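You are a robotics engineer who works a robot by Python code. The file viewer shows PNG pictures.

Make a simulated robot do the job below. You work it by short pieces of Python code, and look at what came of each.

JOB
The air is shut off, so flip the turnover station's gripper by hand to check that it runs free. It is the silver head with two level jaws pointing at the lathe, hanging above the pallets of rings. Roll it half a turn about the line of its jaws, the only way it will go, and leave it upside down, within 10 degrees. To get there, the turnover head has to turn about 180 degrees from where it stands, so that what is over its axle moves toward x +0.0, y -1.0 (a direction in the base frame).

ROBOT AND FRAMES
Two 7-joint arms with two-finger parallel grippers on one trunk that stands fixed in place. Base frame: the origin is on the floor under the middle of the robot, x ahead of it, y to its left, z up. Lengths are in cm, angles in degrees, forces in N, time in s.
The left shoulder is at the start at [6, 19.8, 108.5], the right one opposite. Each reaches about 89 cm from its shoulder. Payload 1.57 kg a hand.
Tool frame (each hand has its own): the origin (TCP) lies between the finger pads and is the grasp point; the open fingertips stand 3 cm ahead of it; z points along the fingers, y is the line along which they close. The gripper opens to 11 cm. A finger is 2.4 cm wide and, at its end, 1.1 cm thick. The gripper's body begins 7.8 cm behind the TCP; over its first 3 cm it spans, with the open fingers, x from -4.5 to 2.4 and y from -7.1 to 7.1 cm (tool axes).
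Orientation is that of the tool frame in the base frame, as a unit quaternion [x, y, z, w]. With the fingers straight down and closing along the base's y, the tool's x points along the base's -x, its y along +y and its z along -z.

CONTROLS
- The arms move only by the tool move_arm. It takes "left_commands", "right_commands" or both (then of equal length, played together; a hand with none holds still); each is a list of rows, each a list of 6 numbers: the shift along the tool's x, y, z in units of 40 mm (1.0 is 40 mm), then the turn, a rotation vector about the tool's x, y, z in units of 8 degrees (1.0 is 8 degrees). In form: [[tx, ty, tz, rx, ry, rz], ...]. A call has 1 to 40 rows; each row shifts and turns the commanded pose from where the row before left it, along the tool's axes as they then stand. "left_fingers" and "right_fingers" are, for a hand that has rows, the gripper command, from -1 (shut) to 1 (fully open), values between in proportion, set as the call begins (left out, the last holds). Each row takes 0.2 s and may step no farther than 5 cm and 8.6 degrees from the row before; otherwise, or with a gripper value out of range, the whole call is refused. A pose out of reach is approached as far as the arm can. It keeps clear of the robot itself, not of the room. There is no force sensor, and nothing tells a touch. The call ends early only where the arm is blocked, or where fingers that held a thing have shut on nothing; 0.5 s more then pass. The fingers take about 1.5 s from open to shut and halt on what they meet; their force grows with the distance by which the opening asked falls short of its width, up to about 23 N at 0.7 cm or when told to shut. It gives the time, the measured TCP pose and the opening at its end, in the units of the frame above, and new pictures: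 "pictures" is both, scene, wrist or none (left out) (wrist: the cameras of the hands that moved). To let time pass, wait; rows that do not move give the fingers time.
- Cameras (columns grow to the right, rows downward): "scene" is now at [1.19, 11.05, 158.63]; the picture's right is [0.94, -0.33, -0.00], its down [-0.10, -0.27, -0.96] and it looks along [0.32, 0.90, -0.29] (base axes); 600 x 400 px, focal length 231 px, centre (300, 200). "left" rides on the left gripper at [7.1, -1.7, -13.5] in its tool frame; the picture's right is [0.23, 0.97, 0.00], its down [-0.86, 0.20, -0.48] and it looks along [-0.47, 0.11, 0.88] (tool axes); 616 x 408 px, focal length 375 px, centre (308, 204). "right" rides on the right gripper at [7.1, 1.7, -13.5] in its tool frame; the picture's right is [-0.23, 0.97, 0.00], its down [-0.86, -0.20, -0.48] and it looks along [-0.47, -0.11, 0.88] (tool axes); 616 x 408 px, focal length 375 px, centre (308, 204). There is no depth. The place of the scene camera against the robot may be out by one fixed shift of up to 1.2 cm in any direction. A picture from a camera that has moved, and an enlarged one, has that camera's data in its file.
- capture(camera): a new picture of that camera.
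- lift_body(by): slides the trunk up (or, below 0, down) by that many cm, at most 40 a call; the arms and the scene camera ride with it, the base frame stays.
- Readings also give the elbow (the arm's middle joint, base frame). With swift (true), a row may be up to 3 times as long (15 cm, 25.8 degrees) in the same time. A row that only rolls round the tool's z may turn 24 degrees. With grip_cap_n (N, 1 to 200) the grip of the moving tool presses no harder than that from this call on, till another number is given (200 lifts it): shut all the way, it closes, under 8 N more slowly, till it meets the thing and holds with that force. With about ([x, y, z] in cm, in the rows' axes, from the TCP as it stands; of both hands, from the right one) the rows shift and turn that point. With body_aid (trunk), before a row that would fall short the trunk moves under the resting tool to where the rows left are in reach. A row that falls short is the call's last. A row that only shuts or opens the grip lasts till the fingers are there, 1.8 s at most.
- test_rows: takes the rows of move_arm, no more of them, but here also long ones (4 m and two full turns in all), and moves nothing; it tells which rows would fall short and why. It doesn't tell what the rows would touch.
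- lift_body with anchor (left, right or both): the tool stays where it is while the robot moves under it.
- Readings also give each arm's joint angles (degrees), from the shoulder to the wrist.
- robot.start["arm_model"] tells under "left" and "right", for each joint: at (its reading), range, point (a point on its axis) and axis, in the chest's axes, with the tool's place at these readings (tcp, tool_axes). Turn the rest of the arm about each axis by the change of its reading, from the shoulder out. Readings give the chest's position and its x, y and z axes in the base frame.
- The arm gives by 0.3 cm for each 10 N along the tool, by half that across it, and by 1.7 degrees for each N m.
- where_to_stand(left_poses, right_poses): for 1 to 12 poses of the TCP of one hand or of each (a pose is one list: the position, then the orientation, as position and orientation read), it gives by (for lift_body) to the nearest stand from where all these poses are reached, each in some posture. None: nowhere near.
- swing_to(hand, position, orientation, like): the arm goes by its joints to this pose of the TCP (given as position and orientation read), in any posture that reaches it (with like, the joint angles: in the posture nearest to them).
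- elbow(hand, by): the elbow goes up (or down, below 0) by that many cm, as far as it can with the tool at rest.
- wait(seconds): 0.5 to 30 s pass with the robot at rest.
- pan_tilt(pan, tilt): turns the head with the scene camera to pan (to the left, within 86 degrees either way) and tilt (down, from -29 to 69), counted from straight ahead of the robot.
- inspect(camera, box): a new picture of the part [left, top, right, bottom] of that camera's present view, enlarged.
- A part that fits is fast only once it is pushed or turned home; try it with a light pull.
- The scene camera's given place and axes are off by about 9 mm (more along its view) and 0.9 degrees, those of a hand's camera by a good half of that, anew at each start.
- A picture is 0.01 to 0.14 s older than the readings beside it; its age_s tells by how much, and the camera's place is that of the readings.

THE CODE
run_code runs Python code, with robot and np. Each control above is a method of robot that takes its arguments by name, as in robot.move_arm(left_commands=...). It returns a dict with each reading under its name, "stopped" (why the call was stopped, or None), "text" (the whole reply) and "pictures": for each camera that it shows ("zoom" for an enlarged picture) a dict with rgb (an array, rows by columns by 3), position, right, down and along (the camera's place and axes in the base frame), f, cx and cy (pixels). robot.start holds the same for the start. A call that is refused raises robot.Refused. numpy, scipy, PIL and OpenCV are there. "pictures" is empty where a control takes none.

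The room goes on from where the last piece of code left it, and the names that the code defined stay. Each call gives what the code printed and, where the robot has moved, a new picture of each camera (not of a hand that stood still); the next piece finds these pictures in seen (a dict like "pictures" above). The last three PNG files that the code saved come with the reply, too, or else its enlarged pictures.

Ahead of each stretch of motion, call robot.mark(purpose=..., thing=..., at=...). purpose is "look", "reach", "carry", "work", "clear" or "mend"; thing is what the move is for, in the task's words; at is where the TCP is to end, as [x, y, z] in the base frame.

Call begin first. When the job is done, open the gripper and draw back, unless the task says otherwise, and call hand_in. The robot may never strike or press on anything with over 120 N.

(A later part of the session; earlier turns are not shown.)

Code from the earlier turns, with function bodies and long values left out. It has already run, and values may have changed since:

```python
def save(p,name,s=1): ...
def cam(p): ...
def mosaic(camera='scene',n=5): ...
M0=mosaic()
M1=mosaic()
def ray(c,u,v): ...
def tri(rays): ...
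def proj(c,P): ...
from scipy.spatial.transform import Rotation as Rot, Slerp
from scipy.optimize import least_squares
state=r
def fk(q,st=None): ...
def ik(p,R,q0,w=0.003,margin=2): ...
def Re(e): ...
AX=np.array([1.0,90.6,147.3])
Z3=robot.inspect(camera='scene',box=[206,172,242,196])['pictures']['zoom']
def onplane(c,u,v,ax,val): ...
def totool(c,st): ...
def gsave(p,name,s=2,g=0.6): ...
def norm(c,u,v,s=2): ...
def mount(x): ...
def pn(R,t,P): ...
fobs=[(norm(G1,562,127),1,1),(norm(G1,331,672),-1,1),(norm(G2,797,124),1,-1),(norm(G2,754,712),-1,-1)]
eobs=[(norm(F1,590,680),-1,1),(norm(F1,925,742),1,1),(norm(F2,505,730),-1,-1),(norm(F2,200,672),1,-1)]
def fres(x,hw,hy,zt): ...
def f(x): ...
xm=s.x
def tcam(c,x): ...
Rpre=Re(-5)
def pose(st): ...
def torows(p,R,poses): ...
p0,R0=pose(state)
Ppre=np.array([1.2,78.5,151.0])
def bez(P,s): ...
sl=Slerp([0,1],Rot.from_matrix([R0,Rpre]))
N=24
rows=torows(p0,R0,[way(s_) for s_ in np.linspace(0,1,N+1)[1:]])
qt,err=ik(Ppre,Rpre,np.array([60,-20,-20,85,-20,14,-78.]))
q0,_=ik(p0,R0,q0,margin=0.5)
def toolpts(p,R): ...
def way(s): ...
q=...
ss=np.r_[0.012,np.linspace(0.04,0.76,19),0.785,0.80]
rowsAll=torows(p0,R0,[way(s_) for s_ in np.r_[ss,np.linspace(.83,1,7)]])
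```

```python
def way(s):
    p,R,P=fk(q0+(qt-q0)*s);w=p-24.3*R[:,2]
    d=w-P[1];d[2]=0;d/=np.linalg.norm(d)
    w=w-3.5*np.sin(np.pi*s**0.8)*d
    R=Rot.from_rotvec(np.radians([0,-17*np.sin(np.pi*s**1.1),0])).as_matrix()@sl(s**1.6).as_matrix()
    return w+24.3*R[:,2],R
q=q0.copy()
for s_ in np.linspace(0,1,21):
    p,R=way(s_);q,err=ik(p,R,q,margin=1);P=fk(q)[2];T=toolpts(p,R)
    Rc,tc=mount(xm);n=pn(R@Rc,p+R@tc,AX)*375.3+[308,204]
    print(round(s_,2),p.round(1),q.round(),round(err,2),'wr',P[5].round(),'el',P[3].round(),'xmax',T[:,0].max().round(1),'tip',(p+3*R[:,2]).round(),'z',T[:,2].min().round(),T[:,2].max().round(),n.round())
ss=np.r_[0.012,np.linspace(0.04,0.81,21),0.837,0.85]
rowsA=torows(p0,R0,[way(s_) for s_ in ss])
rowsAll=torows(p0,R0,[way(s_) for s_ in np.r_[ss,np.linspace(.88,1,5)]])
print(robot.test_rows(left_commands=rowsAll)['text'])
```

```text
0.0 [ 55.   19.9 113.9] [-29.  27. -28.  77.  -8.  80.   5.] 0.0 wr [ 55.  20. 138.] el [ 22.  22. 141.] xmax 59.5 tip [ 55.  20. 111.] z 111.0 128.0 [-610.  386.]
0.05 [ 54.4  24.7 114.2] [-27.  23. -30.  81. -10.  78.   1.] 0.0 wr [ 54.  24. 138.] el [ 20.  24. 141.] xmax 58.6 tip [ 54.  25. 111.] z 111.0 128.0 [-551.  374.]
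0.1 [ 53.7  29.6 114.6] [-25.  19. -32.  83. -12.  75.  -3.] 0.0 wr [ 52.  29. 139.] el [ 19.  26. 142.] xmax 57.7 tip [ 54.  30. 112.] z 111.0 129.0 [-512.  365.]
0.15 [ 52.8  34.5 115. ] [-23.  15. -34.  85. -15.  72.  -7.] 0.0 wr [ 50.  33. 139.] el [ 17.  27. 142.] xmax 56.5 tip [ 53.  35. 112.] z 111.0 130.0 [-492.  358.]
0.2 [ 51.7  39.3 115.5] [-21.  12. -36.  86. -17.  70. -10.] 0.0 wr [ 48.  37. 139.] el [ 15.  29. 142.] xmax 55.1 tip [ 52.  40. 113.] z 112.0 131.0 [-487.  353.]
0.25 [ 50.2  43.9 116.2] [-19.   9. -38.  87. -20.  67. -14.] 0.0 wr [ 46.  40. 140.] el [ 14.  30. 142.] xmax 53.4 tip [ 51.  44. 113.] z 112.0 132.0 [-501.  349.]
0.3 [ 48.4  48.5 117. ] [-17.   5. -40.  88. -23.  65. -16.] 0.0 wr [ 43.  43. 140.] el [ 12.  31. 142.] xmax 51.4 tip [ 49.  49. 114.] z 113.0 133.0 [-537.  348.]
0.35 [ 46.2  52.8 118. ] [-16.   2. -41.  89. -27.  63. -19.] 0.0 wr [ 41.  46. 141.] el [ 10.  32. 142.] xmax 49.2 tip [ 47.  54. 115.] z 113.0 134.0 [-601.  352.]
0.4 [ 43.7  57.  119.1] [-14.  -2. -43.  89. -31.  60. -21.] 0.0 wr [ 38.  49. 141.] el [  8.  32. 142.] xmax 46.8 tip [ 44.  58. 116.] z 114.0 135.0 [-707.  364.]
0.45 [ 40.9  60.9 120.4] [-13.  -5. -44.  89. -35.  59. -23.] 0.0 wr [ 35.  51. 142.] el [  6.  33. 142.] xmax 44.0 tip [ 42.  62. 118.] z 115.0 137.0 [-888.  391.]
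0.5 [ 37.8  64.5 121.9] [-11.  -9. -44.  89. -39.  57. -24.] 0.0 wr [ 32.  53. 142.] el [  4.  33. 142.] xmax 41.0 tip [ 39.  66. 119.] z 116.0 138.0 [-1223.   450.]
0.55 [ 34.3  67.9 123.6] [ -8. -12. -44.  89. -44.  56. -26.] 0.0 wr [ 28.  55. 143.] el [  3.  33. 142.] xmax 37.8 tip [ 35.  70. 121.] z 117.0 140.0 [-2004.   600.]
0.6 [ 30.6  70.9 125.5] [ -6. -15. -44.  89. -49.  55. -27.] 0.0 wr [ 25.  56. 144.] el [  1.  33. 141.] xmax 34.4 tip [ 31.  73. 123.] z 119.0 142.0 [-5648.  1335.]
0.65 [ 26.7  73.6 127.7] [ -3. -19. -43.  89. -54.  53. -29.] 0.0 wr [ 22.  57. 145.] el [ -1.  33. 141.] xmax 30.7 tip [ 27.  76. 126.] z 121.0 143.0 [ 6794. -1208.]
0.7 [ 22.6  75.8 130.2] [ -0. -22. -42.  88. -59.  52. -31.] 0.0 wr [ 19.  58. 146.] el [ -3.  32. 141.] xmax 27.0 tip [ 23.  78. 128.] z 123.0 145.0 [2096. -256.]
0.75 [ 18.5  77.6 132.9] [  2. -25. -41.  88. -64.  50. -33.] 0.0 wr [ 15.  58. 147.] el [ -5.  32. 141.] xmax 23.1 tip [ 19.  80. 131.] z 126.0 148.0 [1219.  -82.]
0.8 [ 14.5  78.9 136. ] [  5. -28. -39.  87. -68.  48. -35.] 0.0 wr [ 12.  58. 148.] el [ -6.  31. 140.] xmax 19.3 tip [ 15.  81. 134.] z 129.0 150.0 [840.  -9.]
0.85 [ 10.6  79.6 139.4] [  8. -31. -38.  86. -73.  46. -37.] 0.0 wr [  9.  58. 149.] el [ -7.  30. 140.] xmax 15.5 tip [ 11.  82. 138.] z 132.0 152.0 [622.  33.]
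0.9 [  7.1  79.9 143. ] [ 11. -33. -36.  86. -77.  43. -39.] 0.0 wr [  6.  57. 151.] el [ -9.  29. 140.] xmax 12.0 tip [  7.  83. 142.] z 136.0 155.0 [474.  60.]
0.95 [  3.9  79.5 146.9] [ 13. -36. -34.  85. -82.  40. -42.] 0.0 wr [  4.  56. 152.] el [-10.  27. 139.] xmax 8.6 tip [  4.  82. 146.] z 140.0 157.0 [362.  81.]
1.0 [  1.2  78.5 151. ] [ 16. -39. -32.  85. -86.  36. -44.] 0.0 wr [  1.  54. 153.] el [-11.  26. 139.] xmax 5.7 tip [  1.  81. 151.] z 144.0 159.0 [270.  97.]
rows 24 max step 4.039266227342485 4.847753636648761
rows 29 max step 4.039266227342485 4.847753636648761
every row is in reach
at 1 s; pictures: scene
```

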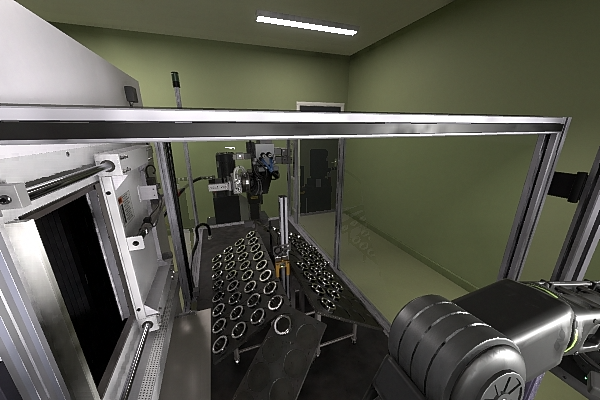

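```python
Ppre=np.array([1.2,77.5,151.0])
qt,err=ik(Ppre,Rpre,np.array([60,-20,-20,85,-20,14,-78.]))
def way(s):
    p,R,P=fk(q0+(qt-q0)*s);w=p-24.3*R[:,2]
    d=w-P[1];d[2]=0;d/=np.linalg.norm(d)
    w=w-(3*np.sin(np.pi*s**0.8)+4*np.sin(np.pi*s**3))*d+np.array([0,0,4*np.sin(np.pi*s)**2])
    R=Rot.from_rotvec(np.radians([0,-17*np.sin(np.pi*s**1.1),0])).as_matrix()@sl(s**1.6).as_matrix()
    return w+24.3*R[:,2],R
q=q0.copy()
for s_ in np.linspace(0,1,21):
    p,R=way(s_);q,err=ik(p,R,q,margin=1);P=fk(q)[2];T=toolpts(p,R)
    Rc,tc=mount(xm);n=pn(R@Rc,p+R@tc,AX)*375.3+[308,204]
    print(round(s_,2),p.round(1),q.round(),round(err,2),'wr',P[5].round(),'el',P[3].round(),'xmax',T[:,0].max().round(1),'tip',(p+3*R[:,2]).round(),'z',T[:,2].min().round(),T[:,2].max().round(),n.round())
ss=np.r_[0.012,np.linspace(0.04,0.83,21),0.857,0.87]
rowsA=torows(p0,R0,[way(s_) for s_ in ss])
rowsAll=torows(p0,R0,[way(s_) for s_ in np.r_[ss,np.linspace(.89,1,5)]])
print(robot.test_rows(left_commands=rowsAll)['text'])
```

```text
0.0 [ 55.   19.9 113.9] [-29.  27. -28.  77.  -8.  80.   5.] 0.0 wr [ 55.  20. 138.] el [ 22.  22. 141.] xmax 59.5 tip [ 55.  20. 111.] z 111.0 128.0 [-610.  386.]
0.05 [ 54.5  24.8 114.3] [-27.  23. -30.  80. -10.  78.   1.] 0.0 wr [ 54.  25. 139.] el [ 20.  24. 141.] xmax 58.7 tip [ 55.  25. 111.] z 111.0 128.0 [-551.  376.]
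0.1 [ 53.9  29.8 114.9] [-25.  19. -32.  82. -12.  76.  -3.] 0.0 wr [ 52.  29. 139.] el [ 19.  26. 142.] xmax 57.8 tip [ 54.  30. 112.] z 112.0 129.0 [-517.  370.]
0.15 [ 53.   34.7 115.8] [-23.  16. -34.  83. -14.  74.  -7.] 0.0 wr [ 50.  33. 140.] el [ 17.  27. 142.] xmax 56.6 tip [ 53.  35. 113.] z 112.0 131.0 [-503.  368.]
0.2 [ 51.7  39.5 116.9] [-21.  12. -36.  84. -17.  72. -11.] 0.0 wr [ 48.  37. 141.] el [ 15.  29. 142.] xmax 55.2 tip [ 52.  40. 114.] z 113.0 132.0 [-510.  369.]
0.25 [ 50.2  44.2 118.2] [-19.   8. -37.  84. -20.  71. -14.] 0.0 wr [ 46.  40. 142.] el [ 14.  30. 142.] xmax 53.4 tip [ 51.  45. 115.] z 114.0 134.0 [-539.  375.]
0.3 [ 48.2  48.6 119.6] [-18.   5. -39.  84. -23.  69. -17.] 0.0 wr [ 43.  43. 143.] el [ 12.  31. 142.] xmax 51.3 tip [ 49.  49. 117.] z 115.0 135.0 [-596.  386.]
0.35 [ 45.9  52.9 121.1] [-17.   1. -40.  84. -27.  68. -20.] 0.0 wr [ 40.  46. 144.] el [ 10.  32. 142.] xmax 48.9 tip [ 47.  54. 118.] z 116.0 137.0 [-694.  407.]
0.4 [ 43.1  56.8 122.7] [-15.  -3. -41.  85. -31.  67. -22.] 0.0 wr [ 37.  49. 145.] el [  8.  32. 142.] xmax 46.2 tip [ 44.  58. 120.] z 118.0 139.0 [-861.  443.]
0.45 [ 40.1  60.4 124.3] [-14.  -7. -41.  85. -36.  66. -23.] 0.0 wr [ 34.  51. 146.] el [  5.  33. 142.] xmax 43.2 tip [ 41.  62. 122.] z 119.0 141.0 [-1170.   513.]
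0.5 [ 36.7  63.6 125.9] [-12. -12. -41.  86. -42.  65. -24.] 0.0 wr [ 30.  52. 146.] el [  3.  33. 142.] xmax 39.9 tip [ 37.  65. 123.] z 120.0 142.0 [-1870.   677.]
0.55 [ 33.   66.4 127.5] [-10. -16. -39.  87. -48.  64. -25.] 0.0 wr [ 27.  53. 147.] el [  1.  33. 141.] xmax 36.5 tip [ 34.  68. 125.] z 121.0 144.0 [-4733.  1358.]
0.6 [ 29.1  68.8 129.2] [ -7. -20. -37.  88. -53.  63. -26.] 0.0 wr [ 24.  54. 148.] el [ -2.  33. 141.] xmax 32.9 tip [ 30.  71. 127.] z 123.0 145.0 [ 9121. -1965.]
0.65 [ 25.1  70.8 130.9] [ -3. -25. -35.  90. -59.  62. -27.] 0.0 wr [ 20.  54. 148.] el [ -4.  32. 140.] xmax 29.2 tip [ 26.  73. 129.] z 124.0 147.0 [2350. -350.]
0.7 [ 21.2  72.3 132.8] [ -0. -29. -33.  91. -64.  60. -29.] 0.0 wr [ 17.  54. 149.] el [ -6.  31. 140.] xmax 25.5 tip [ 22.  75. 131.] z 126.0 148.0 [1356. -120.]
0.75 [ 17.2  73.6 135. ] [  3. -32. -32.  93. -69.  59. -30.] 0.0 wr [ 14.  54. 149.] el [ -8.  30. 139.] xmax 21.9 tip [ 18.  76. 133.] z 128.0 150.0 [952. -31.]
0.8 [ 13.5  74.5 137.4] [  6. -36. -30.  93. -74.  56. -32.] 0.0 wr [ 11.  54. 150.] el [ -9.  29. 139.] xmax 18.3 tip [ 14.  77. 136.] z 130.0 151.0 [727.  13.]
0.85 [ 10.   75.4 140.2] [  9. -38. -30.  93. -79.  54. -34.] 0.0 wr [  9.  53. 150.] el [-11.  28. 139.] xmax 15.0 tip [ 10.  78. 139.] z 133.0 153.0 [577.  39.]
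0.9 [  6.8  76.1 143.4] [ 10. -40. -29.  92. -84.  50. -36.] 0.0 wr [  6.  53. 151.] el [-12.  27. 138.] xmax 11.7 tip [  7.  79. 142.] z 136.0 155.0 [462.  58.]
0.95 [  3.9  76.9 147. ] [ 11. -42. -30.  90. -88.  46. -39.] 0.0 wr [  4.  53. 152.] el [-12.  27. 138.] xmax 8.6 tip [  4.  80. 146.] z 140.0 157.0 [364.  75.]
1.0 [  1.2  77.5 151. ] [ 11. -43. -30.  86. -92.  41. -43.] 0.0 wr [  1.  53. 153.] el [-13.  27. 138.] xmax 5.7 tip [  1.  80. 151.] z 144.0 159.0 [272.  94.]
rows 24 max step 4.024036480309471 5.0724467315119215
rows 29 max step 4.024036480309471 5.0724467315119215
every row is in reach
at 1 s; pictures: scene
```

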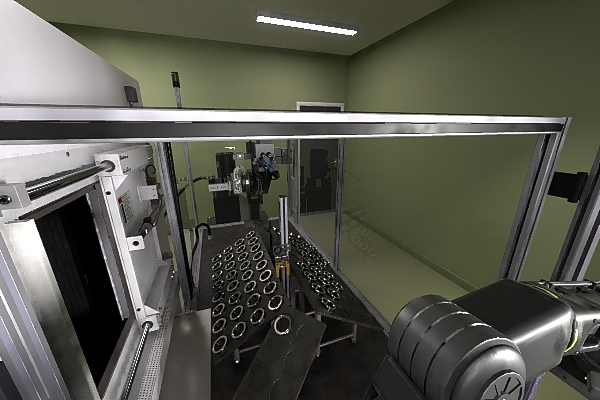

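```python
ss=np.r_[0.012,np.linspace(0.04,0.865,22),0.892,0.905]
rowsA=torows(p0,R0,[way(s_) for s_ in ss])
robot.mark(purpose='reach',thing="turnover station's gripper (near jaw)",at=[1.2,83.6,150.2])
r=robot.move_arm(left_commands=rowsA,left_fingers=-1)
state=r;stA=r;print(r['text'],way(.905))
WA=robot.capture(camera='left')['pictures']['left'];gsave(WA,'a.png',2,0.8)
```

```text
rows 25 max step 4.002243966510178 5.215554604140605
time_s: 7.3
left_position: [6.27, 76.14, 143.7]
left_orientation: [-0.027, 0.806, 0.59, 0.039]
left_opening: 0.02
left_joint angles: [7.9, -42.1, -29.2, 92.3, -86.1, 51.6, -37.0]
left_elbow: [-12.56, 27.68, 137.82]
right_position: [54.79, -19.81, 113.99]
right_orientation: [0.0, 1.0, 0.0, -0.001]
right_opening: 11.01
right_joint angles: [-17.6, 24.7, -10.9, 77.9, -15.5, 80.9, 10.5]
right_elbow: [21.49, -25.03, 140.18]
left joints allow a turn about the tool's z of: [130.0, -210.0]
trunk travel left (down, up): [-58.7, 0.3]
chest position: [0.08, 0.05, 113.87]
chest axes: [[1.0, 0.0, -0.0005], [0.0, 1.0, -0.0007], [0.0005, 0.0007, 1.0]]
head pan, tilt: [70.7, 16.5] (array([  6.3 ,  76.31, 143.75]), array([[-1.  , -0.09,  0.03],
       [-0.  ,  0.3 ,  0.95],
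       [-0.09,  0.95, -0.3 ]]))
at 7 s; pictures: scene, left, a.png
```

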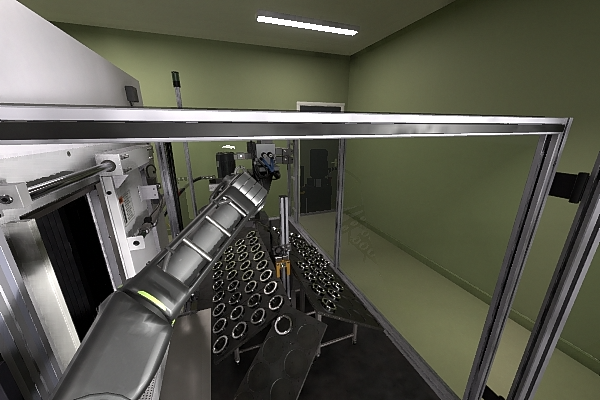

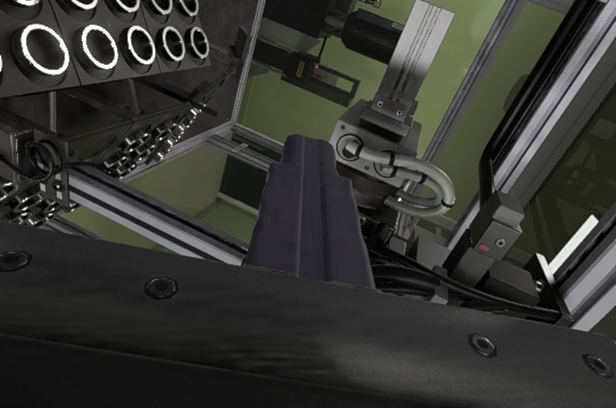

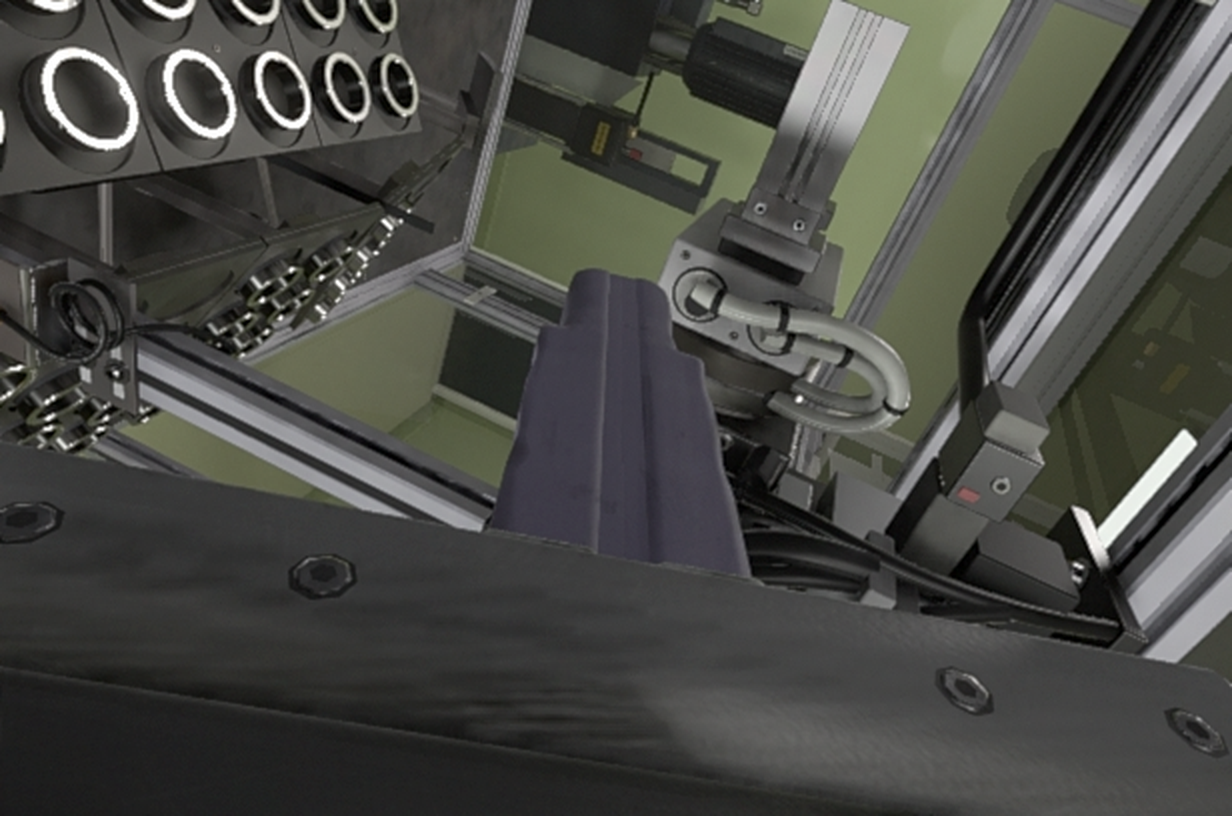

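```python
A1=robot.inspect(camera='left',box=[320,70,471,170])['pictures']['zoom'];gsave(A1,'a.png',2,0.8)
A2=robot.inspect(camera='left',box=[370,0,476,70])['pictures']['zoom'];gsave(A2,'b.png',2,1)
A3=robot.inspect(camera='left',box=[255,120,361,190])['pictures']['zoom'];gsave(A3,'c.png',2,0.7)
print(cam(A1))
```

```text
{'position': array([ -1.15,  62.68, 145.6 ]), 'right': array([-0.31,  0.29,  0.9 ]), 'down': array([ 0.82, -0.4 ,  0.41]), 'along': array([ 0.48,  0.87, -0.12]), 'f': 1530.9, 'cx': -49.0, 'cy': 546.7, 'age_s': 0.127}
at 7 s; pictures: a.png, b.png, c.png
```

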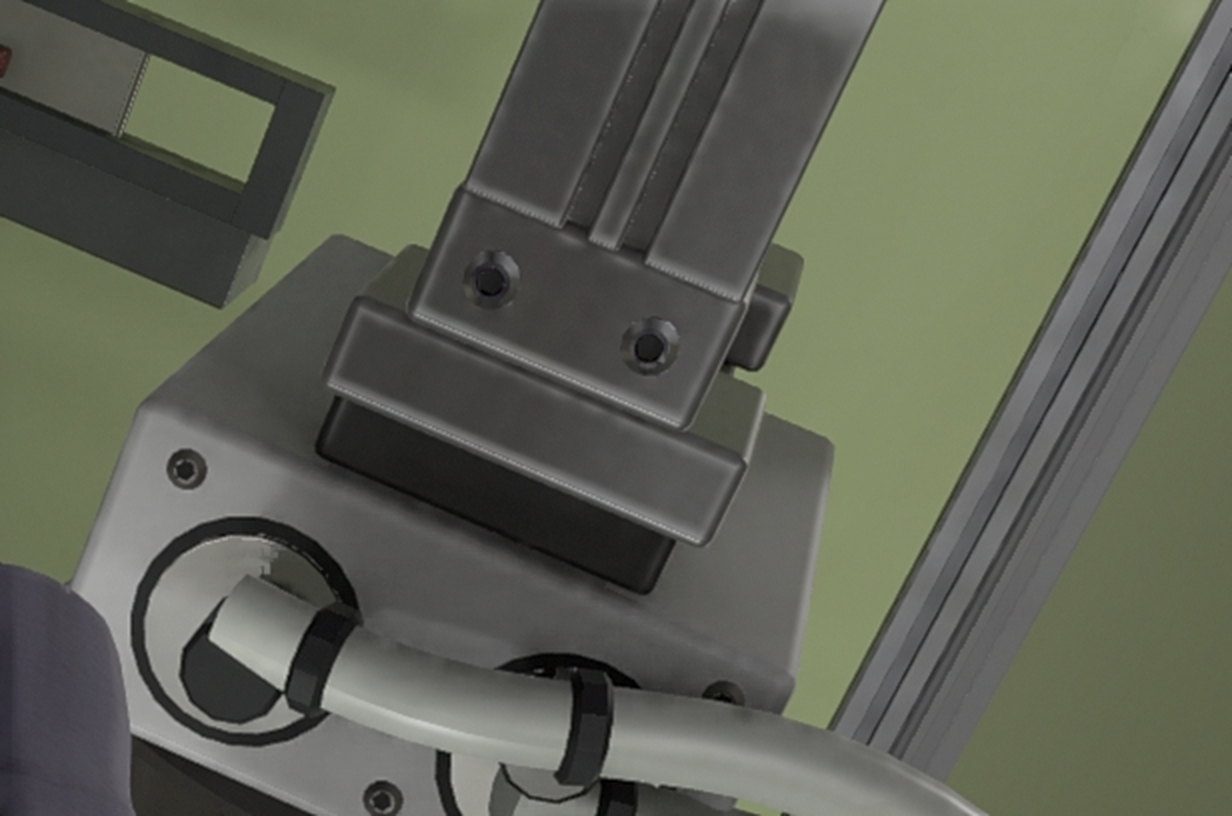

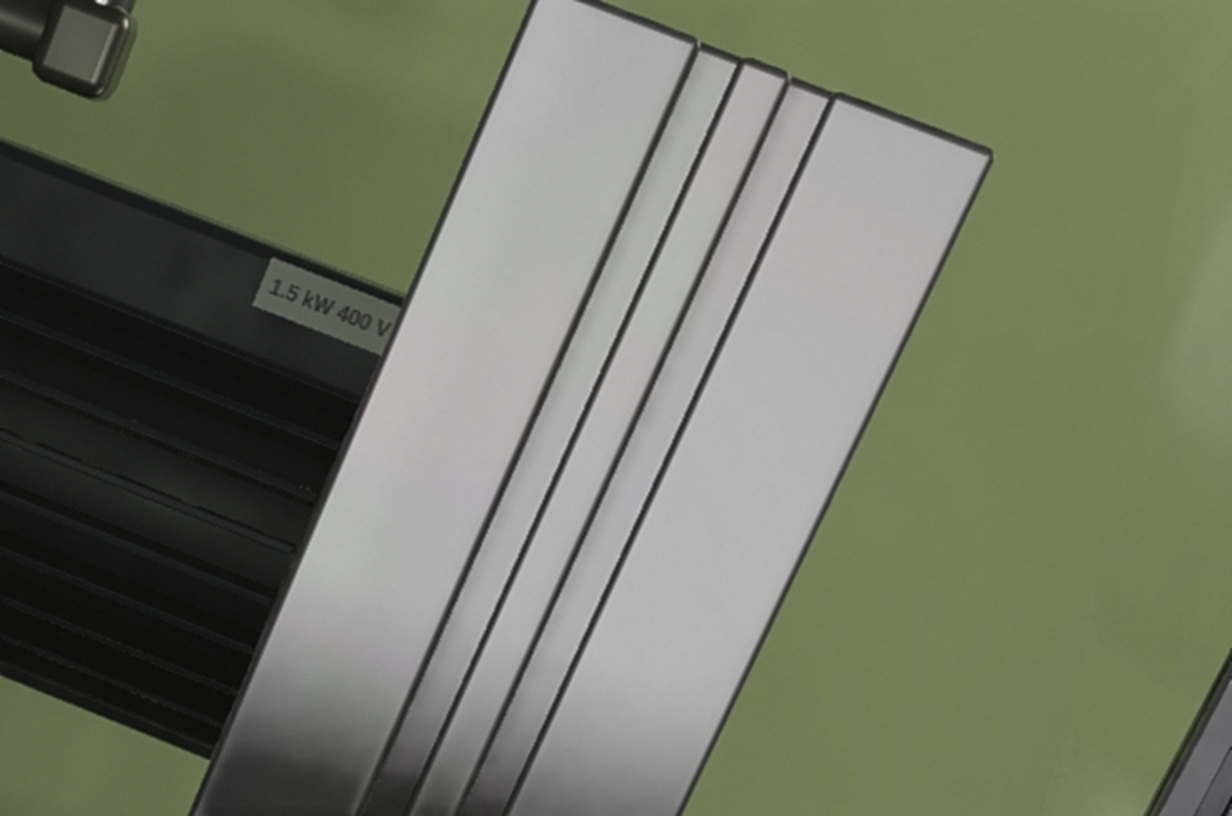

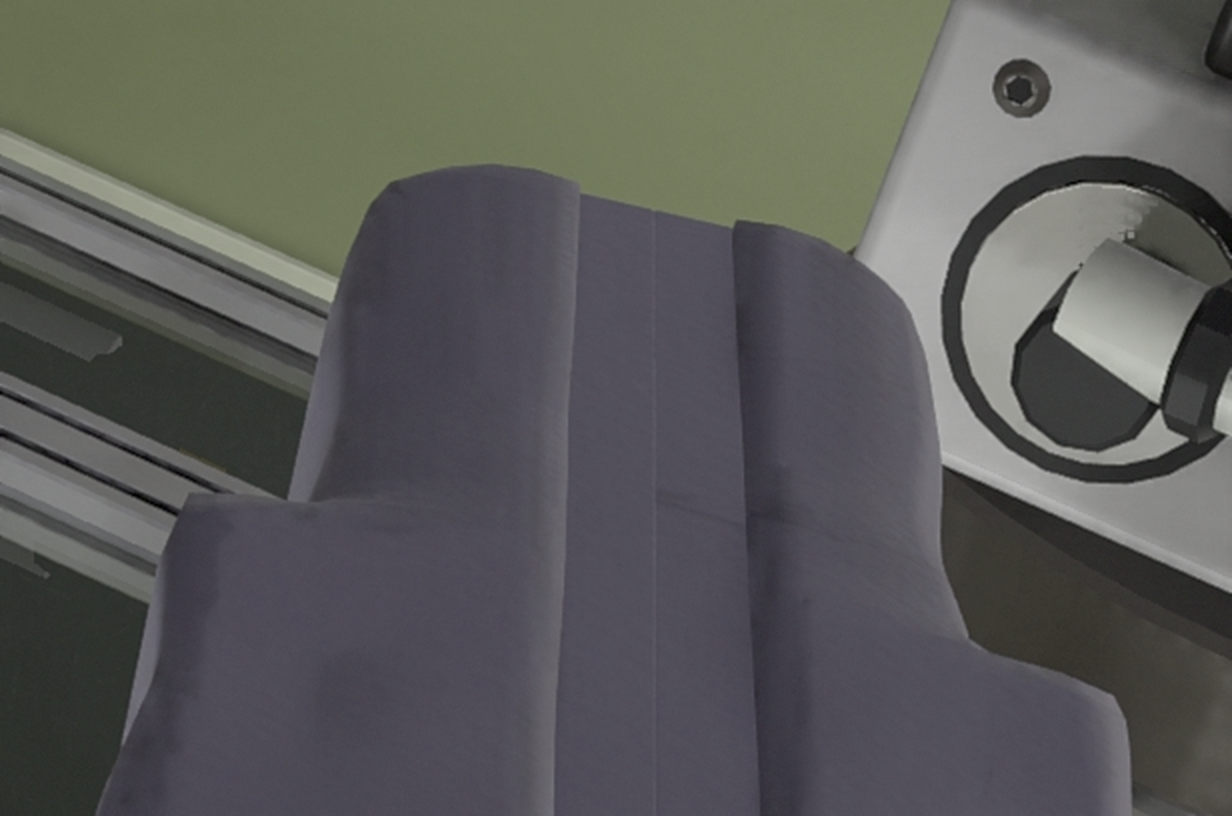

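```python
fobs.append((norm(A3,655,211),1,0));eobs.append((norm(A3,657,815),1,0))
def f(x): return np.r_[fres(x,*x[6:9]),x[:3]/0.4,x[3:6]/0.4,(x[6]-1.2)/0.1,(x[7]-5.5)/0.04,(x[8]-3)/0.1]
s=least_squares(f,xm);print(s.x,s.fun);xm=s.x
def wcam(c,st,x=None):
    x=xm if x is None else x
    p,R=pose(st);Rc,tc=mount(x);B=R@Rc
    return dict(position=p+R@tc,right=B[:,0],down=B[:,1],along=B[:,2],f=c['f'],cx=c['cx'],cy=c['cy'])
HP={'tiptop':onplane(Z3,95/2,431/2,1,85.7),'roottop':onplane(Z3,637/2,388/2,1,85.75),'rootbot':onplane(Z3,655/2,593/2,1,85.75),
's1':onplane(Z3,692/2,427/2,1,85.75),'s2':onplane(Z3,704/2,546/2,1,85.75),'bs1':onplane(Z3,951/2,662/2,1,86.45),'bs3':onplane(Z3,1113/2,416/2,1,86.45),
'bfar':onplane(Z3,808/2,57/2,1,95.0),'fslide':onplane(Z3,681/2,153/2,1,95.6)}
obsA={'tiptop':(A2,994,152),'roottop':(A1,745,303),'rootbot':(A1,464,187),'s1':(A1,650,345),'s2':(A1,491,279),'bs1':(A1,186,469),'bs3':(A1,382,799),'bfar':(A1,835,440),'fslide':(A1,805,256)}
def g(d):
    return np.concatenate([proj(wcam(c,stA),HP[k]+d)*2-[u,v] for k,(c,u,v) in obsA.items()])
s=least_squares(g,np.zeros(3));print(s.x,s.fun.reshape(-1,2).round(0).tolist());dA=s.x
for k in HP: print(k,HP[k]+dA)
for k,(u,v,y) in {'body far bottom':(333,232,95.0),'body near bottom':(138,403,86.45),'body near top':(797,682,86.45)}.items(): print(k,onplane(wcam(A1,stA),u/2,v/2,1,y+dA[1]))
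f3=tcam(A3,xm)
for u,v in [(655,211),(490,165),(395,182),(350,240),(290,498),(188,495),(820,240),(900,300),(935,400),(945,570),(1118,698)]: print(onplane(f3,u/2,v/2,0,1.15))
```

```text
[-0.74  0.47  0.71  0.47 -0.26 -0.12  1.17  5.53  2.96] [-0.26  0.51 -0.02 -0.31  0.11  0.03 -0.21 -0.23 -0.03 -0.09 -0.52  0.74  0.69  0.06 -0.38 -1.85  1.17  1.78  1.18 -0.65 -0.29 -0.31  0.77 -0.45]
[ 1.16 -0.15 -2.2 ] [[-8.0, -1.0], [-7.0, 6.0], [-4.0, 3.0], [-1.0, 5.0], [-3.0, 4.0], [3.0, 4.0], [6.0, 5.0], [16.0, -15.0], [11.0, -20.0]]
tiptop [ -1.34  85.55 146.07]
roottop [  3.63  85.6  146.11]
rootbot [  3.62  85.6  144.04]
s1 [  4.11  85.6  145.68]
s2 [  4.12  85.6  144.47]
bs1 [  6.41  86.3  142.91]
bs3 [  8.19  86.3  145.33]
bfar [  5.9   94.85 147.72]
fslide [  4.5   95.45 146.63]
body far bottom [  6.12  94.85 142.29]
body near bottom [  6.07  86.3  142.36]
body near top [  6.03  86.3  147.68]
[1.15 0.01 3.01]
[ 1.15 -0.63  3.1 ]
[ 1.15 -0.98  2.66]
[ 1.15 -1.1   1.94]
[ 1.15 -1.13 -0.45]
[ 1.15 -1.43 -0.6 ]
[1.15 0.65 3.11]
[1.15 0.94 2.64]
[1.15 1.02 1.66]
[1.15 0.97 0.13]
[ 1.15  1.48 -0.58]
at 7 s; pictures: none, as the robot has not moved
```

```python
c0=np.array([3,85.75,147.3])
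def g(x):
    Q=Rot.from_rotvec(np.radians(x[3:])).as_matrix()
    return np.r_[np.concatenate([proj(wcam(c,stA),c0+Q@(HP[k]-c0)+x[:3])*2-[u,v] for k,(c,u,v) in obsA.items()])/3,x[3:]/1.0]
s=least_squares(g,np.zeros(6));print(s.x,s.fun.round(1))
AX=np.array([2.6,90.55,145.05])
HJ=1.04;RC=0.45;HT=1.05
def stroke(th,gap=0,rr=None):
    e=-6+54*th/180
    t=np.radians(th);R=Re(e)
    rad=np.array([0,-np.cos(t),-np.sin(t)]);n=np.array([0,np.sin(t),-np.cos(t)])
    phi=th-90-e
    rr=np.interp(th,[0,180],[4.2,4.2]) if rr is None else rr
    side=np.clip(phi/40,-1,1)
    cpt=(3-RC)*R[:,2]+side*(HT-RC)*R[:,1]            # point of the tip kept at radius rr
    sup=(3-RC)*(R[:,2]@n)+(HT-RC)*np.sqrt((R[:,1]@n)**2+0.01)+RC   # reach of the tip along the push
    p=AX+rad*(rr-cpt@rad)+n*(-HJ-gap-sup)
    return p,R
pA,RA=pose(state);pH,RH=stroke(0,0.7)
sl2=Slerp([0,1],Rot.from_matrix([RA,RH]))
ease=lambda n:(1-np.cos(np.pi*np.linspace(0,1,n+1)[1:]))/2
wayB=[(bez([pA,[3.2,77,148],[2.6,80,pH[2]+.4],pH],s_),sl2(1-(1-s_)**2).as_matrix()) for s_ in ease(9)]
wayC=[stroke(th) for th in np.linspace(0,180,19)]
q=np.array(state['left_joint angles'])
for p,R in wayB+wayC:
    q,err=ik(p,R,q,margin=1);P=fk(q)[2]
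    print(p.round(1),q.round(),round(err,2),'wr',P[5].round(),'el',P[3].round(),'tip',(p+3*R[:,2]).round(1))
print(robot.test_rows(left_commands=torows(pA,RA,wayB+wayC))['text'])
P1=robot.inspect(camera='scene',box=[0,200,300,400])['pictures']['zoom'];save(P1,'a.png',2)
save({'rgb':M0['rgb'][1000:2000,0:700]},'b.png');save({'rgb':M1['rgb'][1000:2000,0:700]},'c.png')
```

```text
[ 1.14 -0.06 -2.21 -0.19  0.44 -1.29] [ 0.2  0.1 -1.8  0.6 -0.1 -0.8  0.3  0.1  0.  -0.4  0.6 -0.3  0.8  1.   0.6  0.6 -0.7 -0.8 -0.2  0.4 -1.3]
[  6.   76.2 144.1] [  8. -42. -29.  92. -87.  51. -37.] 0.0 wr [  5.  53. 151.] el [-12.  28. 138.] tip [  6.1  79.1 143.2]
[  5.3  76.5 145.1] [  8. -42. -29.  92. -88.  50. -38.] 0.0 wr [  5.  53. 151.] el [-13.  28. 138.] tip [  5.4  79.4 144.3]
[  4.4  77.2 146.3] [  8. -42. -30.  90. -90.  48. -39.] 0.0 wr [  4.  53. 152.] el [-13.  28. 138.] tip [  4.4  80.1 145.6]
[  3.6  78.2 147.3] [  8. -42. -32.  89. -92.  45. -39.] 0.0 wr [  3.  54. 152.] el [-12.  28. 138.] tip [  3.6  81.2 146.8]
[  3.   79.6 147.9] [  6. -41. -34.  87. -94.  43. -39.] 0.0 wr [  3.  56. 151.] el [-12.  29. 138.] tip [  3.1  82.6 147.5]
[  2.7  81.2 148.2] [  5. -39. -38.  84. -95.  40. -39.] 0.0 wr [  3.  57. 151.] el [-11.  29. 138.] tip [  2.7  84.1 147.8]
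[  2.6  82.6 148.2] [  2. -38. -41.  82. -95.  38. -40.] 0.0 wr [  3.  58. 151.] el [-11.  30. 138.] tip [  2.6  85.5 147.9]
[  2.6  83.5 148.1] [  1. -37. -43.  80. -94.  37. -40.] 0.0 wr [  3.  59. 151.] el [-10.  31. 138.] tip [  2.6  86.5 147.8]
[  2.6  83.9 148.1] [ -0. -36. -44.  79. -94.  37. -41.] 0.0 wr [  3.  60. 151.] el [-10.  31. 138.] tip [  2.6  86.9 147.8]
[  2.6  83.9 147.4] [  1. -37. -44.  80. -95.  36. -39.] 0.0 wr [  3.  60. 150.] el [-10.  31. 138.] tip [  2.6  86.9 147.1]
[  2.6  83.6 146.5] [   2.  -38.  -44.   85. -105.   34.  -29.] 0.0 wr [  3.  59. 148.] el [-11.  31. 137.] tip [  2.6  86.6 146.4]
[  2.6  83.5 145.6] [   1.  -41.  -45.   90. -116.   34.  -20.] 0.0 wr [  3.  59. 146.] el [-12.  30. 137.] tip [  2.6  86.5 145.6]
[  2.6  83.6 144.7] [  -1.  -44.  -46.   93. -127.   35.  -13.] 0.0 wr [  3.  59. 143.] el [-14.  31. 135.] tip [  2.6  86.6 144.9]
[  2.6  83.8 143.8] [  -5.  -47.  -48.   96. -138.   37.   -7.] 0.0 wr [  3.  60. 141.] el [-15.  32. 134.] tip [  2.6  86.8 144.1]
[  2.6  84.1 143. ] [  -9.  -51.  -49.   98. -147.   39.   -3.] 0.0 wr [  3.  60. 139.] el [-16.  33. 132.] tip [  2.6  87.1 143.5]
[  2.6  84.5 142.2] [ -12.  -54.  -51.   99. -156.   40.    0.] 0.0 wr [  3.  61. 137.] el [-17.  34. 130.] tip [  2.6  87.5 142.8]
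[  2.6  85.1 141.5] [ -21.  -62.  -50.  100. -163.   43.   -6.] 0.01 wr [  3.  62. 135.] el [-18.  37. 125.] tip [  2.6  88.  142.3]
[  2.6  85.7 140.8] [ -36.  -77.  -40.   99. -163.   46.  -31.] 1.53 wr [  2.  62. 135.] el [-17.  41. 116.] tip [  2.6  88.6 141.7]
[  2.6  86.5 140.2] [ -41.  -83.  -36.   97. -163.   43.  -42.] 2.87 wr [  1.  63. 134.] el [-15.  42. 113.] tip [  2.6  89.3 141.3]
[  2.6  87.3 139.8] [ -42.  -83.  -36.   95. -163.   38.  -42.] 4.13 wr [ -0.  64. 134.] el [-15.  43. 113.] tip [  2.6  90.  141. ]
[  2.6  88.2 139.5] [ -43.  -83.  -36.   91. -163.   34.  -44.] 5.31 wr [ -1.  66. 133.] el [-15.  43. 112.] tip [  2.6  90.9 140.9]
[  2.6  89.1 139.4] [ -45.  -83.  -36.   87. -163.   29.  -47.] 6.35 wr [ -2.  67. 133.] el [-14.  44. 112.] tip [  2.6  91.7 140.9]
[  2.6  90.  139.3] [ -49.  -83.  -34.   81. -163.   23.  -51.] 7.2 wr [ -2.  70. 132.] el [-12.  45. 112.] tip [  2.6  92.5 141. ]
[  2.6  90.8 139.5] [ -56.  -83.  -31.   71. -163.   13.  -60.] 7.72 wr [ -3.  73. 131.] el [-10.  47. 111.] tip [  2.6  93.2 141.2]
[  2.6  91.6 139.7] [ -46.  -78.  -56.   80.  -47.  -36. -157.] 0.01 wr [  3.  73. 124.] el [-13.  45. 114.] tip [  2.6  93.9 141.6]
[  2.6  92.3 140.1] [ -49.  -78.  -56.   75.  -56.  -36. -150.] 0.0 wr [  3.  74. 124.] el [-12.  46. 113.] tip [  2.6  94.6 142.1]
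[  2.6  93.  140.6] [ -51.  -77.  -57.   70.  -64.  -37. -143.] 0.0 wr [  3.  76. 123.] el [-10.  46. 114.] tip [  2.6  95.1 142.8]
[  2.6  93.5 141.3] [ -53.  -75.  -59.   65.  -70.  -39. -135.] 0.0 wr [  3.  77. 123.] el [ -9.  47. 114.] tip [  2.6  95.5 143.5]
rows 28 max step 1.6749893556332482 3.0000000000000058
every row is in reach
at 7 s; pictures: scene, a.png, b.png, c.png
```

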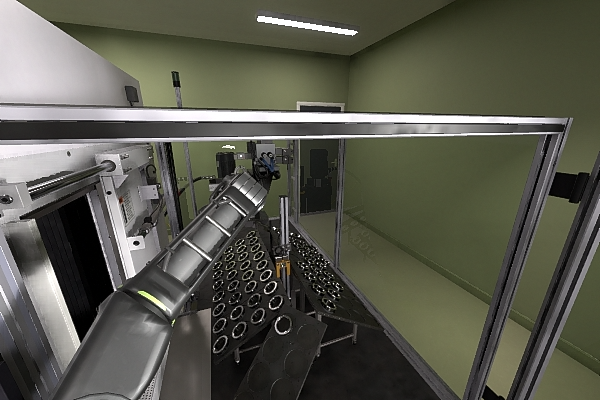

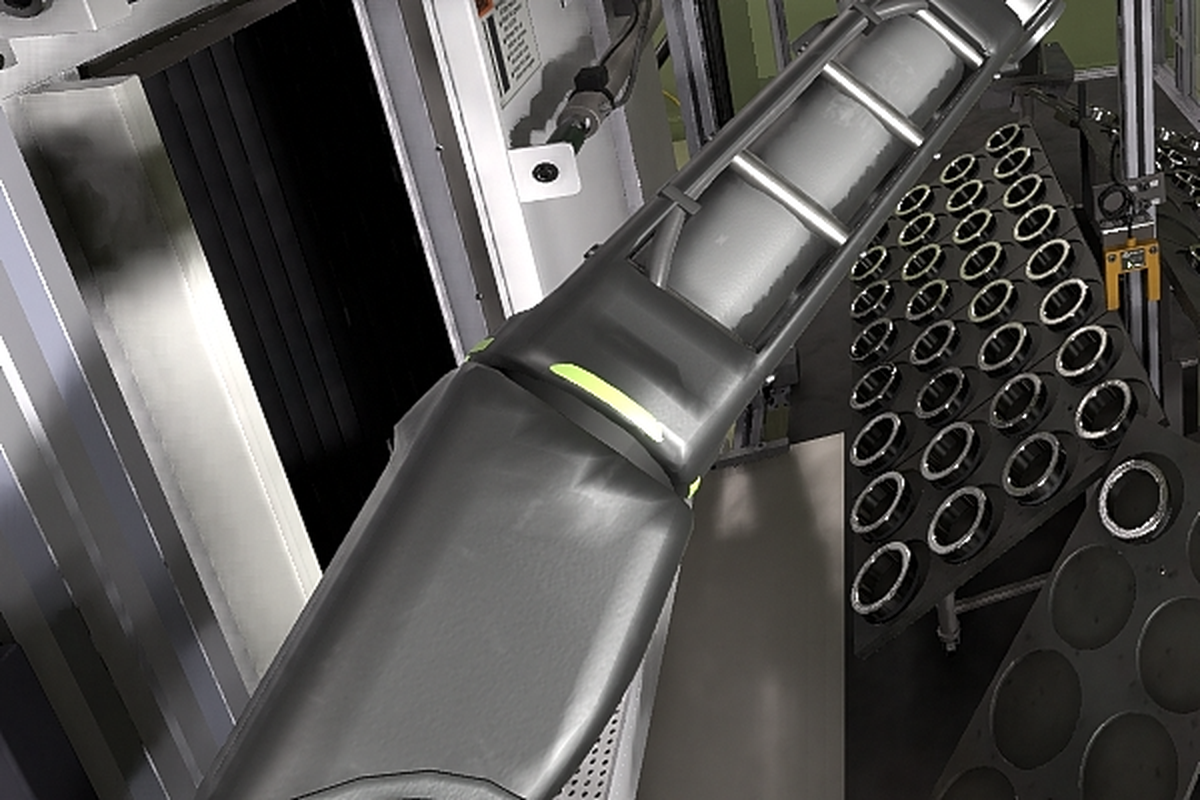

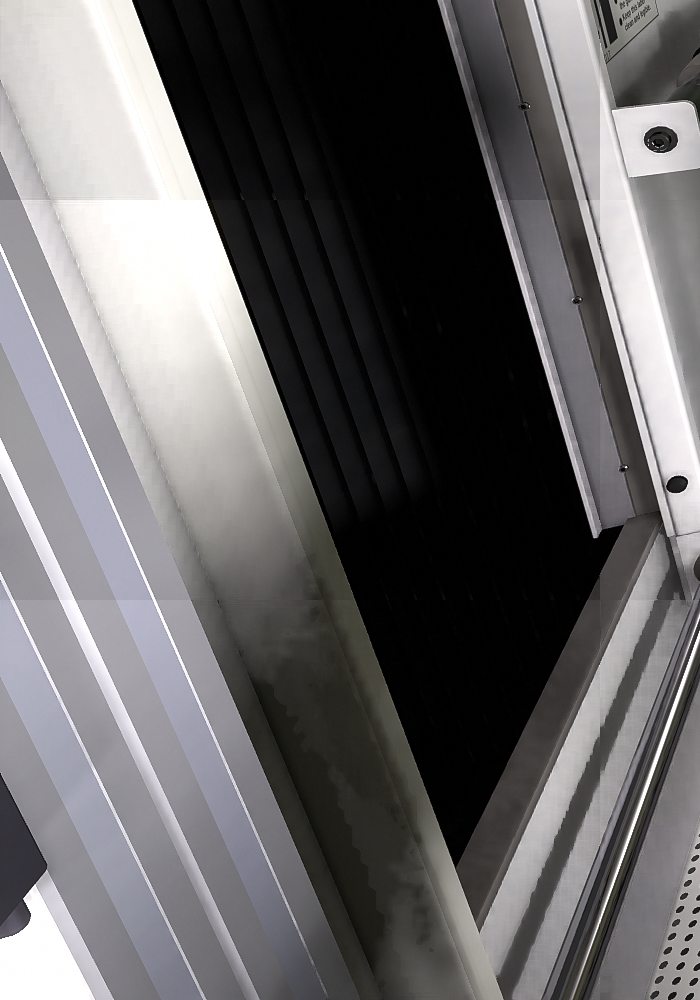

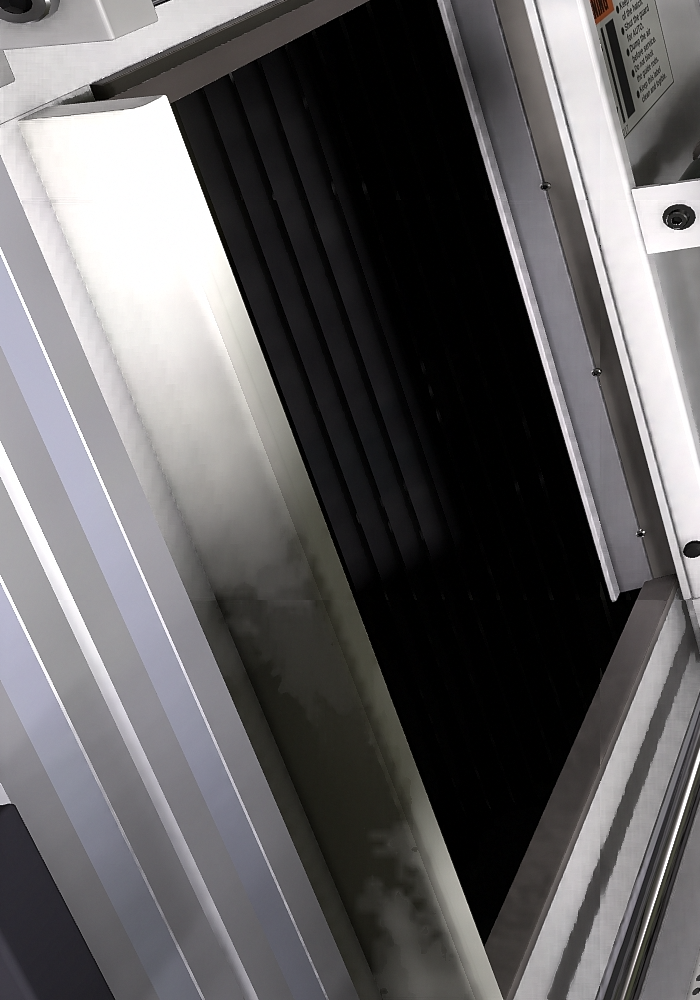

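```python
qA=np.array(state['left_joint angles'])
print('switch on left post',tri([ray(M0,0,1770),ray(M1,0,1803)]))
for seed in ([70,-20,-18,85,-10,10,-85],[78,-20,-12,85,10,10,-100]):
    pP=np.array([2.6,79.5,148.6]);RP=Re(-7)
    qP,err=ik(pP,RP,np.array(seed,float));print('target',qP,err,fk(qP)[2][3])
    for s_ in np.linspace(0,1,9):
        p,R,P=fk(qA+(qP-qA)*s_);print(round(s_,2),'tip',p+3*R[:,2],'wr',P[5],'el',P[3])
    q=qP.copy()
    for p,R in [(pH,RH)]+wayC:
        q,err=ik(p,R,q,margin=1);P=fk(q)[2]
        print(p.round(1),q.round(),round(err,2),'wr',P[5].round(),'el',P[3].round())
```

```text
switch on left post (array([-161.36,  202.99,    5.36]), [0.608032237876779, 0.6080322378766999])
target [ 72.74 -23.04 -14.35  86.35 -11.88  12.88 -84.83] 0.00038849324106273 [  2.35  22.42 144.6 ]
0.0 tip [  6.15  79.   142.98] wr [  5.24  52.95 151.11] el [-12.55  27.75 137.57]
0.12 tip [  6.58  78.37 143.45] wr [  4.95  52.46 151.89] el [-11.18  25.78 139.12]
0.25 tip [  7.07  78.04 143.96] wr [  4.83  52.19 152.46] el [ -9.5   24.14 140.49]
0.38 tip [  7.47  78.04 144.51] wr [  4.8   52.17 152.81] el [ -7.59  22.89 141.67]
0.5 tip [  7.62  78.41 145.12] wr [  4.74  52.42 152.95] el [ -5.53  22.03 142.65]
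0.62 tip [  7.36  79.12 145.8 ] wr [  4.58  52.9  152.87] el [ -3.43  21.57 143.43]
0.75 tip [  6.53  80.11 146.54] wr [  4.21  53.6  152.6 ] el [ -1.36  21.5  144.01]
0.88 tip [  4.98  81.28 147.35] wr [  3.58  54.44 152.15] el [  0.59  21.8  144.39]
1.0 tip [  2.6   82.48 148.23] wr [  2.6   55.38 151.56] el [  2.35  22.42 144.6 ]
[  2.6  83.9 148.1] [ 67. -15. -21.  79.  -9.  11. -88.] 0.0 wr [  3.  60. 151.] el [  3.  27. 144.]
[  2.6  83.9 147.4] [ 67. -16. -21.  80.  -9.  10. -87.] 0.0 wr [  3.  60. 150.] el [  3.  27. 144.]
[  2.6  83.6 146.5] [ 70. -17. -19.  86.  -9.   3. -87.] 0.0 wr [  3.  59. 148.] el [  3.  26. 144.]
[  2.6  83.5 145.6] [ 72. -17. -17.  90.  -8.  -4. -87.] 0.0 wr [  3.  59. 146.] el [  3.  26. 144.]
[  2.6  83.6 144.7] [ 73. -17. -17.  93.  -8. -11. -87.] 0.0 wr [  3.  59. 143.] el [  3.  26. 144.]
[  2.6  83.8 143.8] [ 73. -16. -17.  96.  -7. -17. -88.] 0.0 wr [  3.  60. 141.] el [  3.  26. 144.]
[  2.6  84.1 143. ] [ 73. -15. -18.  98.  -7. -23. -87.] 0.0 wr [  3.  60. 139.] el [  3.  27. 144.]
[  2.6  84.5 142.2] [ 73. -13. -19.  99.  -7. -30. -87.] 0.0 wr [  3.  61. 137.] el [  4.  28. 144.]
[  2.6  85.1 141.5] [ 73. -10. -19. 100.  -7. -35. -86.] 0.0 wr [  3.  62. 135.] el [  4.  29. 143.]
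[  2.6  85.7 140.8] [ 74.  -7. -20. 100.  -6. -41. -85.] 0.0 wr [  3.  63. 133.] el [  5.  30. 143.]
[  2.6  86.5 140.2] [ 74.  -4. -20.  99.  -6. -46. -85.] 0.0 wr [  3.  64. 132.] el [  5.  32. 142.]
[  2.6  87.3 139.8] [ 74.  -0. -21.  97.  -5. -51. -84.] 0.0 wr [  3.  65. 130.] el [  5.  34. 142.]
[  2.6  88.2 139.5] [ 75.   3. -21.  95.  -4. -55. -83.] 0.0 wr [  3.  67. 128.] el [  6.  35. 141.]
[  2.6  89.1 139.4] [ 75.   7. -21.  91.  -3. -58. -82.] 0.0 wr [  3.  68. 127.] el [  6.  37. 140.]
[  2.6  90.  139.3] [ 76.  11. -21.  88.  -1. -61. -82.] 0.0 wr [  3.  70. 126.] el [  7.  39. 139.]
[  2.6  90.8 139.5] [ 77.  14. -21.  84.   0. -64. -81.] 0.0 wr [  3.  71. 125.] el [  7.  40. 137.]
[  2.6  91.6 139.7] [ 78.  18. -21.  80.   1. -66. -81.] 0.0 wr [  3.  73. 124.] el [  7.  41. 136.]
[  2.6  92.3 140.1] [ 79.  21. -21.  75.   3. -68. -80.] 0.0 wr [  3.  74. 124.] el [  7.  43. 135.]
[  2.6  93.  140.6] [ 80.  25. -21.  70.   4. -69. -80.] 0.0 wr [  3.  76. 123.] el [  7.  44. 133.]
[  2.6  93.5 141.3] [ 81.  28. -21.  65.   6. -70. -80.] 0.0 wr [  3.  77. 123.] el [  7.  45. 132.]
target [  82.08  -22.29   -9.38   86.35    7.04   12.73 -100.23] 0.0004448524913286047 [  4.09  22.42 144.75]
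0.0 tip [  6.15  79.   142.98] wr [  5.24  52.95 151.11] el [-12.55  27.75 137.57]
0.12 tip [  6.82  77.98 143.29] wr [  4.91  52.21 152.09] el [-11.05  25.45 139.28]
0.25 tip [  7.63  77.35 143.7 ] wr [  4.85  51.76 152.81] el [ -9.14  23.57 140.78]
0.38 tip [  8.38  77.19 144.23] wr [  4.92  51.65 153.24] el [ -6.95  22.18 142.04]
0.5 tip [  8.81  77.54 144.86] wr [  4.98  51.89 153.39] el [ -4.59  21.28 143.06]
0.62 tip [  8.67  78.37 145.6 ] wr [  4.89  52.45 153.26] el [ -2.19  20.89 143.82]
0.75 tip [  7.72  79.6  146.43] wr [  4.53  53.27 152.89] el [  0.13  20.98 144.35]
0.88 tip [  5.75  81.06 147.32] wr [  3.79  54.29 152.31] el [  2.25  21.52 144.65]
1.0 tip [  2.6   82.48 148.23] wr [  2.6   55.38 151.56] el [  4.09  22.42 144.75]
[  2.6  83.9 148.1] [  78.  -14.  -13.   79.    9.   11. -102.] 0.0 wr [  3.  60. 151.] el [  4.  27. 144.]
[  2.6  83.9 147.4] [  78.  -15.  -14.   80.   10.   10. -103.] 0.0 wr [  3.  60. 150.] el [  4.  27. 144.]
[  2.6  83.6 146.5] [  73.  -16.  -16.   86.   10.    3. -104.] 0.0 wr [  3.  59. 148.] el [  3.  26. 144.]
[  2.6  83.5 145.6] [  68.  -17.  -20.   90.    8.   -4. -104.] 0.0 wr [  3.  59. 146.] el [  2.  26. 144.]
[  2.6  83.6 144.7] [  64.  -18.  -23.   93.    5.  -10. -103.] 0.0 wr [  3.  59. 143.] el [  2.  26. 144.]
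[  2.6  83.8 143.8] [  61.  -17.  -26.   96.    1.  -17. -100.] 0.0 wr [  3.  60. 141.] el [  1.  26. 144.]
[  2.6  84.1 143. ] [ 59. -16. -29.  98.  -2. -23. -97.] 0.0 wr [  3.  60. 139.] el [  1.  27. 144.]
[  2.6  84.5 142.2] [ 58. -14. -31.  99.  -4. -29. -94.] 0.0 wr [  3.  61. 137.] el [  2.  28. 144.]
[  2.6  85.1 141.5] [ 57. -12. -32. 100.  -5. -35. -91.] 0.0 wr [  3.  62. 135.] el [  2.  29. 143.]
[  2.6  85.7 140.8] [ 58.  -8. -34. 100.  -6. -41. -89.] 0.0 wr [  3.  63. 133.] el [  3.  30. 143.]
[  2.6  86.5 140.2] [ 58.  -5. -35.  99.  -6. -46. -86.] 0.0 wr [  3.  64. 132.] el [  4.  32. 142.]
[  2.6  87.3 139.8] [ 59.  -0. -36.  97.  -5. -51. -84.] 0.0 wr [  3.  65. 130.] el [  5.  34. 142.]
[  2.6  88.2 139.5] [ 60.   4. -36.  95.  -3. -55. -82.] 0.0 wr [  3.  67. 128.] el [  6.  35. 141.]
[  2.6  89.1 139.4] [ 61.   8. -37.  91.  -2. -58. -80.] 0.0 wr [  3.  68. 127.] el [  7.  37. 140.]
[  2.6  90.  139.3] [ 63.  12. -37.  88.   0. -61. -78.] 0.0 wr [  3.  70. 126.] el [  8.  39. 138.]
[  2.6  90.8 139.5] [ 65.  16. -37.  84.   2. -64. -77.] 0.0 wr [  3.  71. 125.] el [  9.  40. 137.]
[  2.6  91.6 139.7] [ 66.  20. -37.  80.   5. -66. -76.] 0.0 wr [  3.  73. 124.] el [  9.  42. 136.]
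[  2.6  92.3 140.1] [ 68.  24. -36.  75.   7. -67. -76.] 0.0 wr [  3.  74. 124.] el [  9.  43. 134.]
[  2.6  93.  140.6] [ 70.  27. -36.  70.   9. -68. -75.] 0.0 wr [  3.  76. 123.] el [ 10.  44. 133.]
[  2.6  93.5 141.3] [ 72.  30. -35.  65.  12. -69. -75.] 0.0 wr [  3.  77. 123.] el [  9.  45. 131.]
at 7 s; pictures: none, as the robot has not moved
```

```python
pP=np.array([2.6,80.5,148.6]);RP=Re(-7)
qP,err=ik(pP,RP,np.array([68,-20,-19,85,-12,10,-84.]));print(qP,fk(qP)[2][3])
robot.mark(purpose='reach',thing="turnover station's gripper (near jaw)",at=[float(v) for v in pH])
r=robot.swing_to(hand='left',position=pP.tolist(),orientation=Rot.from_matrix(RP).as_quat().tolist(),like=qP.tolist())
state=r;stB=r;print(r['text'])
WB=robot.capture(camera='left')['pictures']['left'];gsave(WB,'a.png',2,0.8)
for k in HP: print(k,proj(wcam(WB,stB),HP[k]+dA))
```

```text
[ 70.37 -21.32 -16.18  84.28 -13.53  13.12 -83.59] [  2.2   23.45 144.48]
time_s: 9.8
left_position: [2.77, 80.58, 148.59]
left_orientation: [-0.001, 0.749, 0.663, 0.001]
left_opening: 0.02
left_joint angles: [69.4, -21.3, -17.1, 84.2, -13.5, 13.1, -83.6]
left_elbow: [2.13, 23.36, 144.47]
right_position: [54.82, -19.81, 113.97]
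right_orientation: [0.0, 1.0, 0.0, -0.001]
right_opening: 11.01
right_joint angles: [-17.6, 24.7, -10.9, 77.9, -15.5, 80.9, 10.5]
right_elbow: [21.49, -25.03, 140.18]
trunk travel left (down, up): [-58.7, 0.3]
chest position: [0.11, 0.05, 113.86]
chest axes: [[1.0, 0.0, -0.0008], [0.0, 1.0, -0.0007], [0.0008, 0.0007, 1.0]]
head pan, tilt: [70.7, 16.5]
tiptop [285.82  50.31]
roottop [266.75 152.03]
rootbot [227.76 141.01]
s1 [257.08 158.33]
s2 [234.6  152.28]
bs1 [205.87 178.21]
bs3 [242.47 216.07]
bfar [309.22 144.91]
fslide [300.73 121.34]
at 10 s; pictures: scene, left, a.png
```

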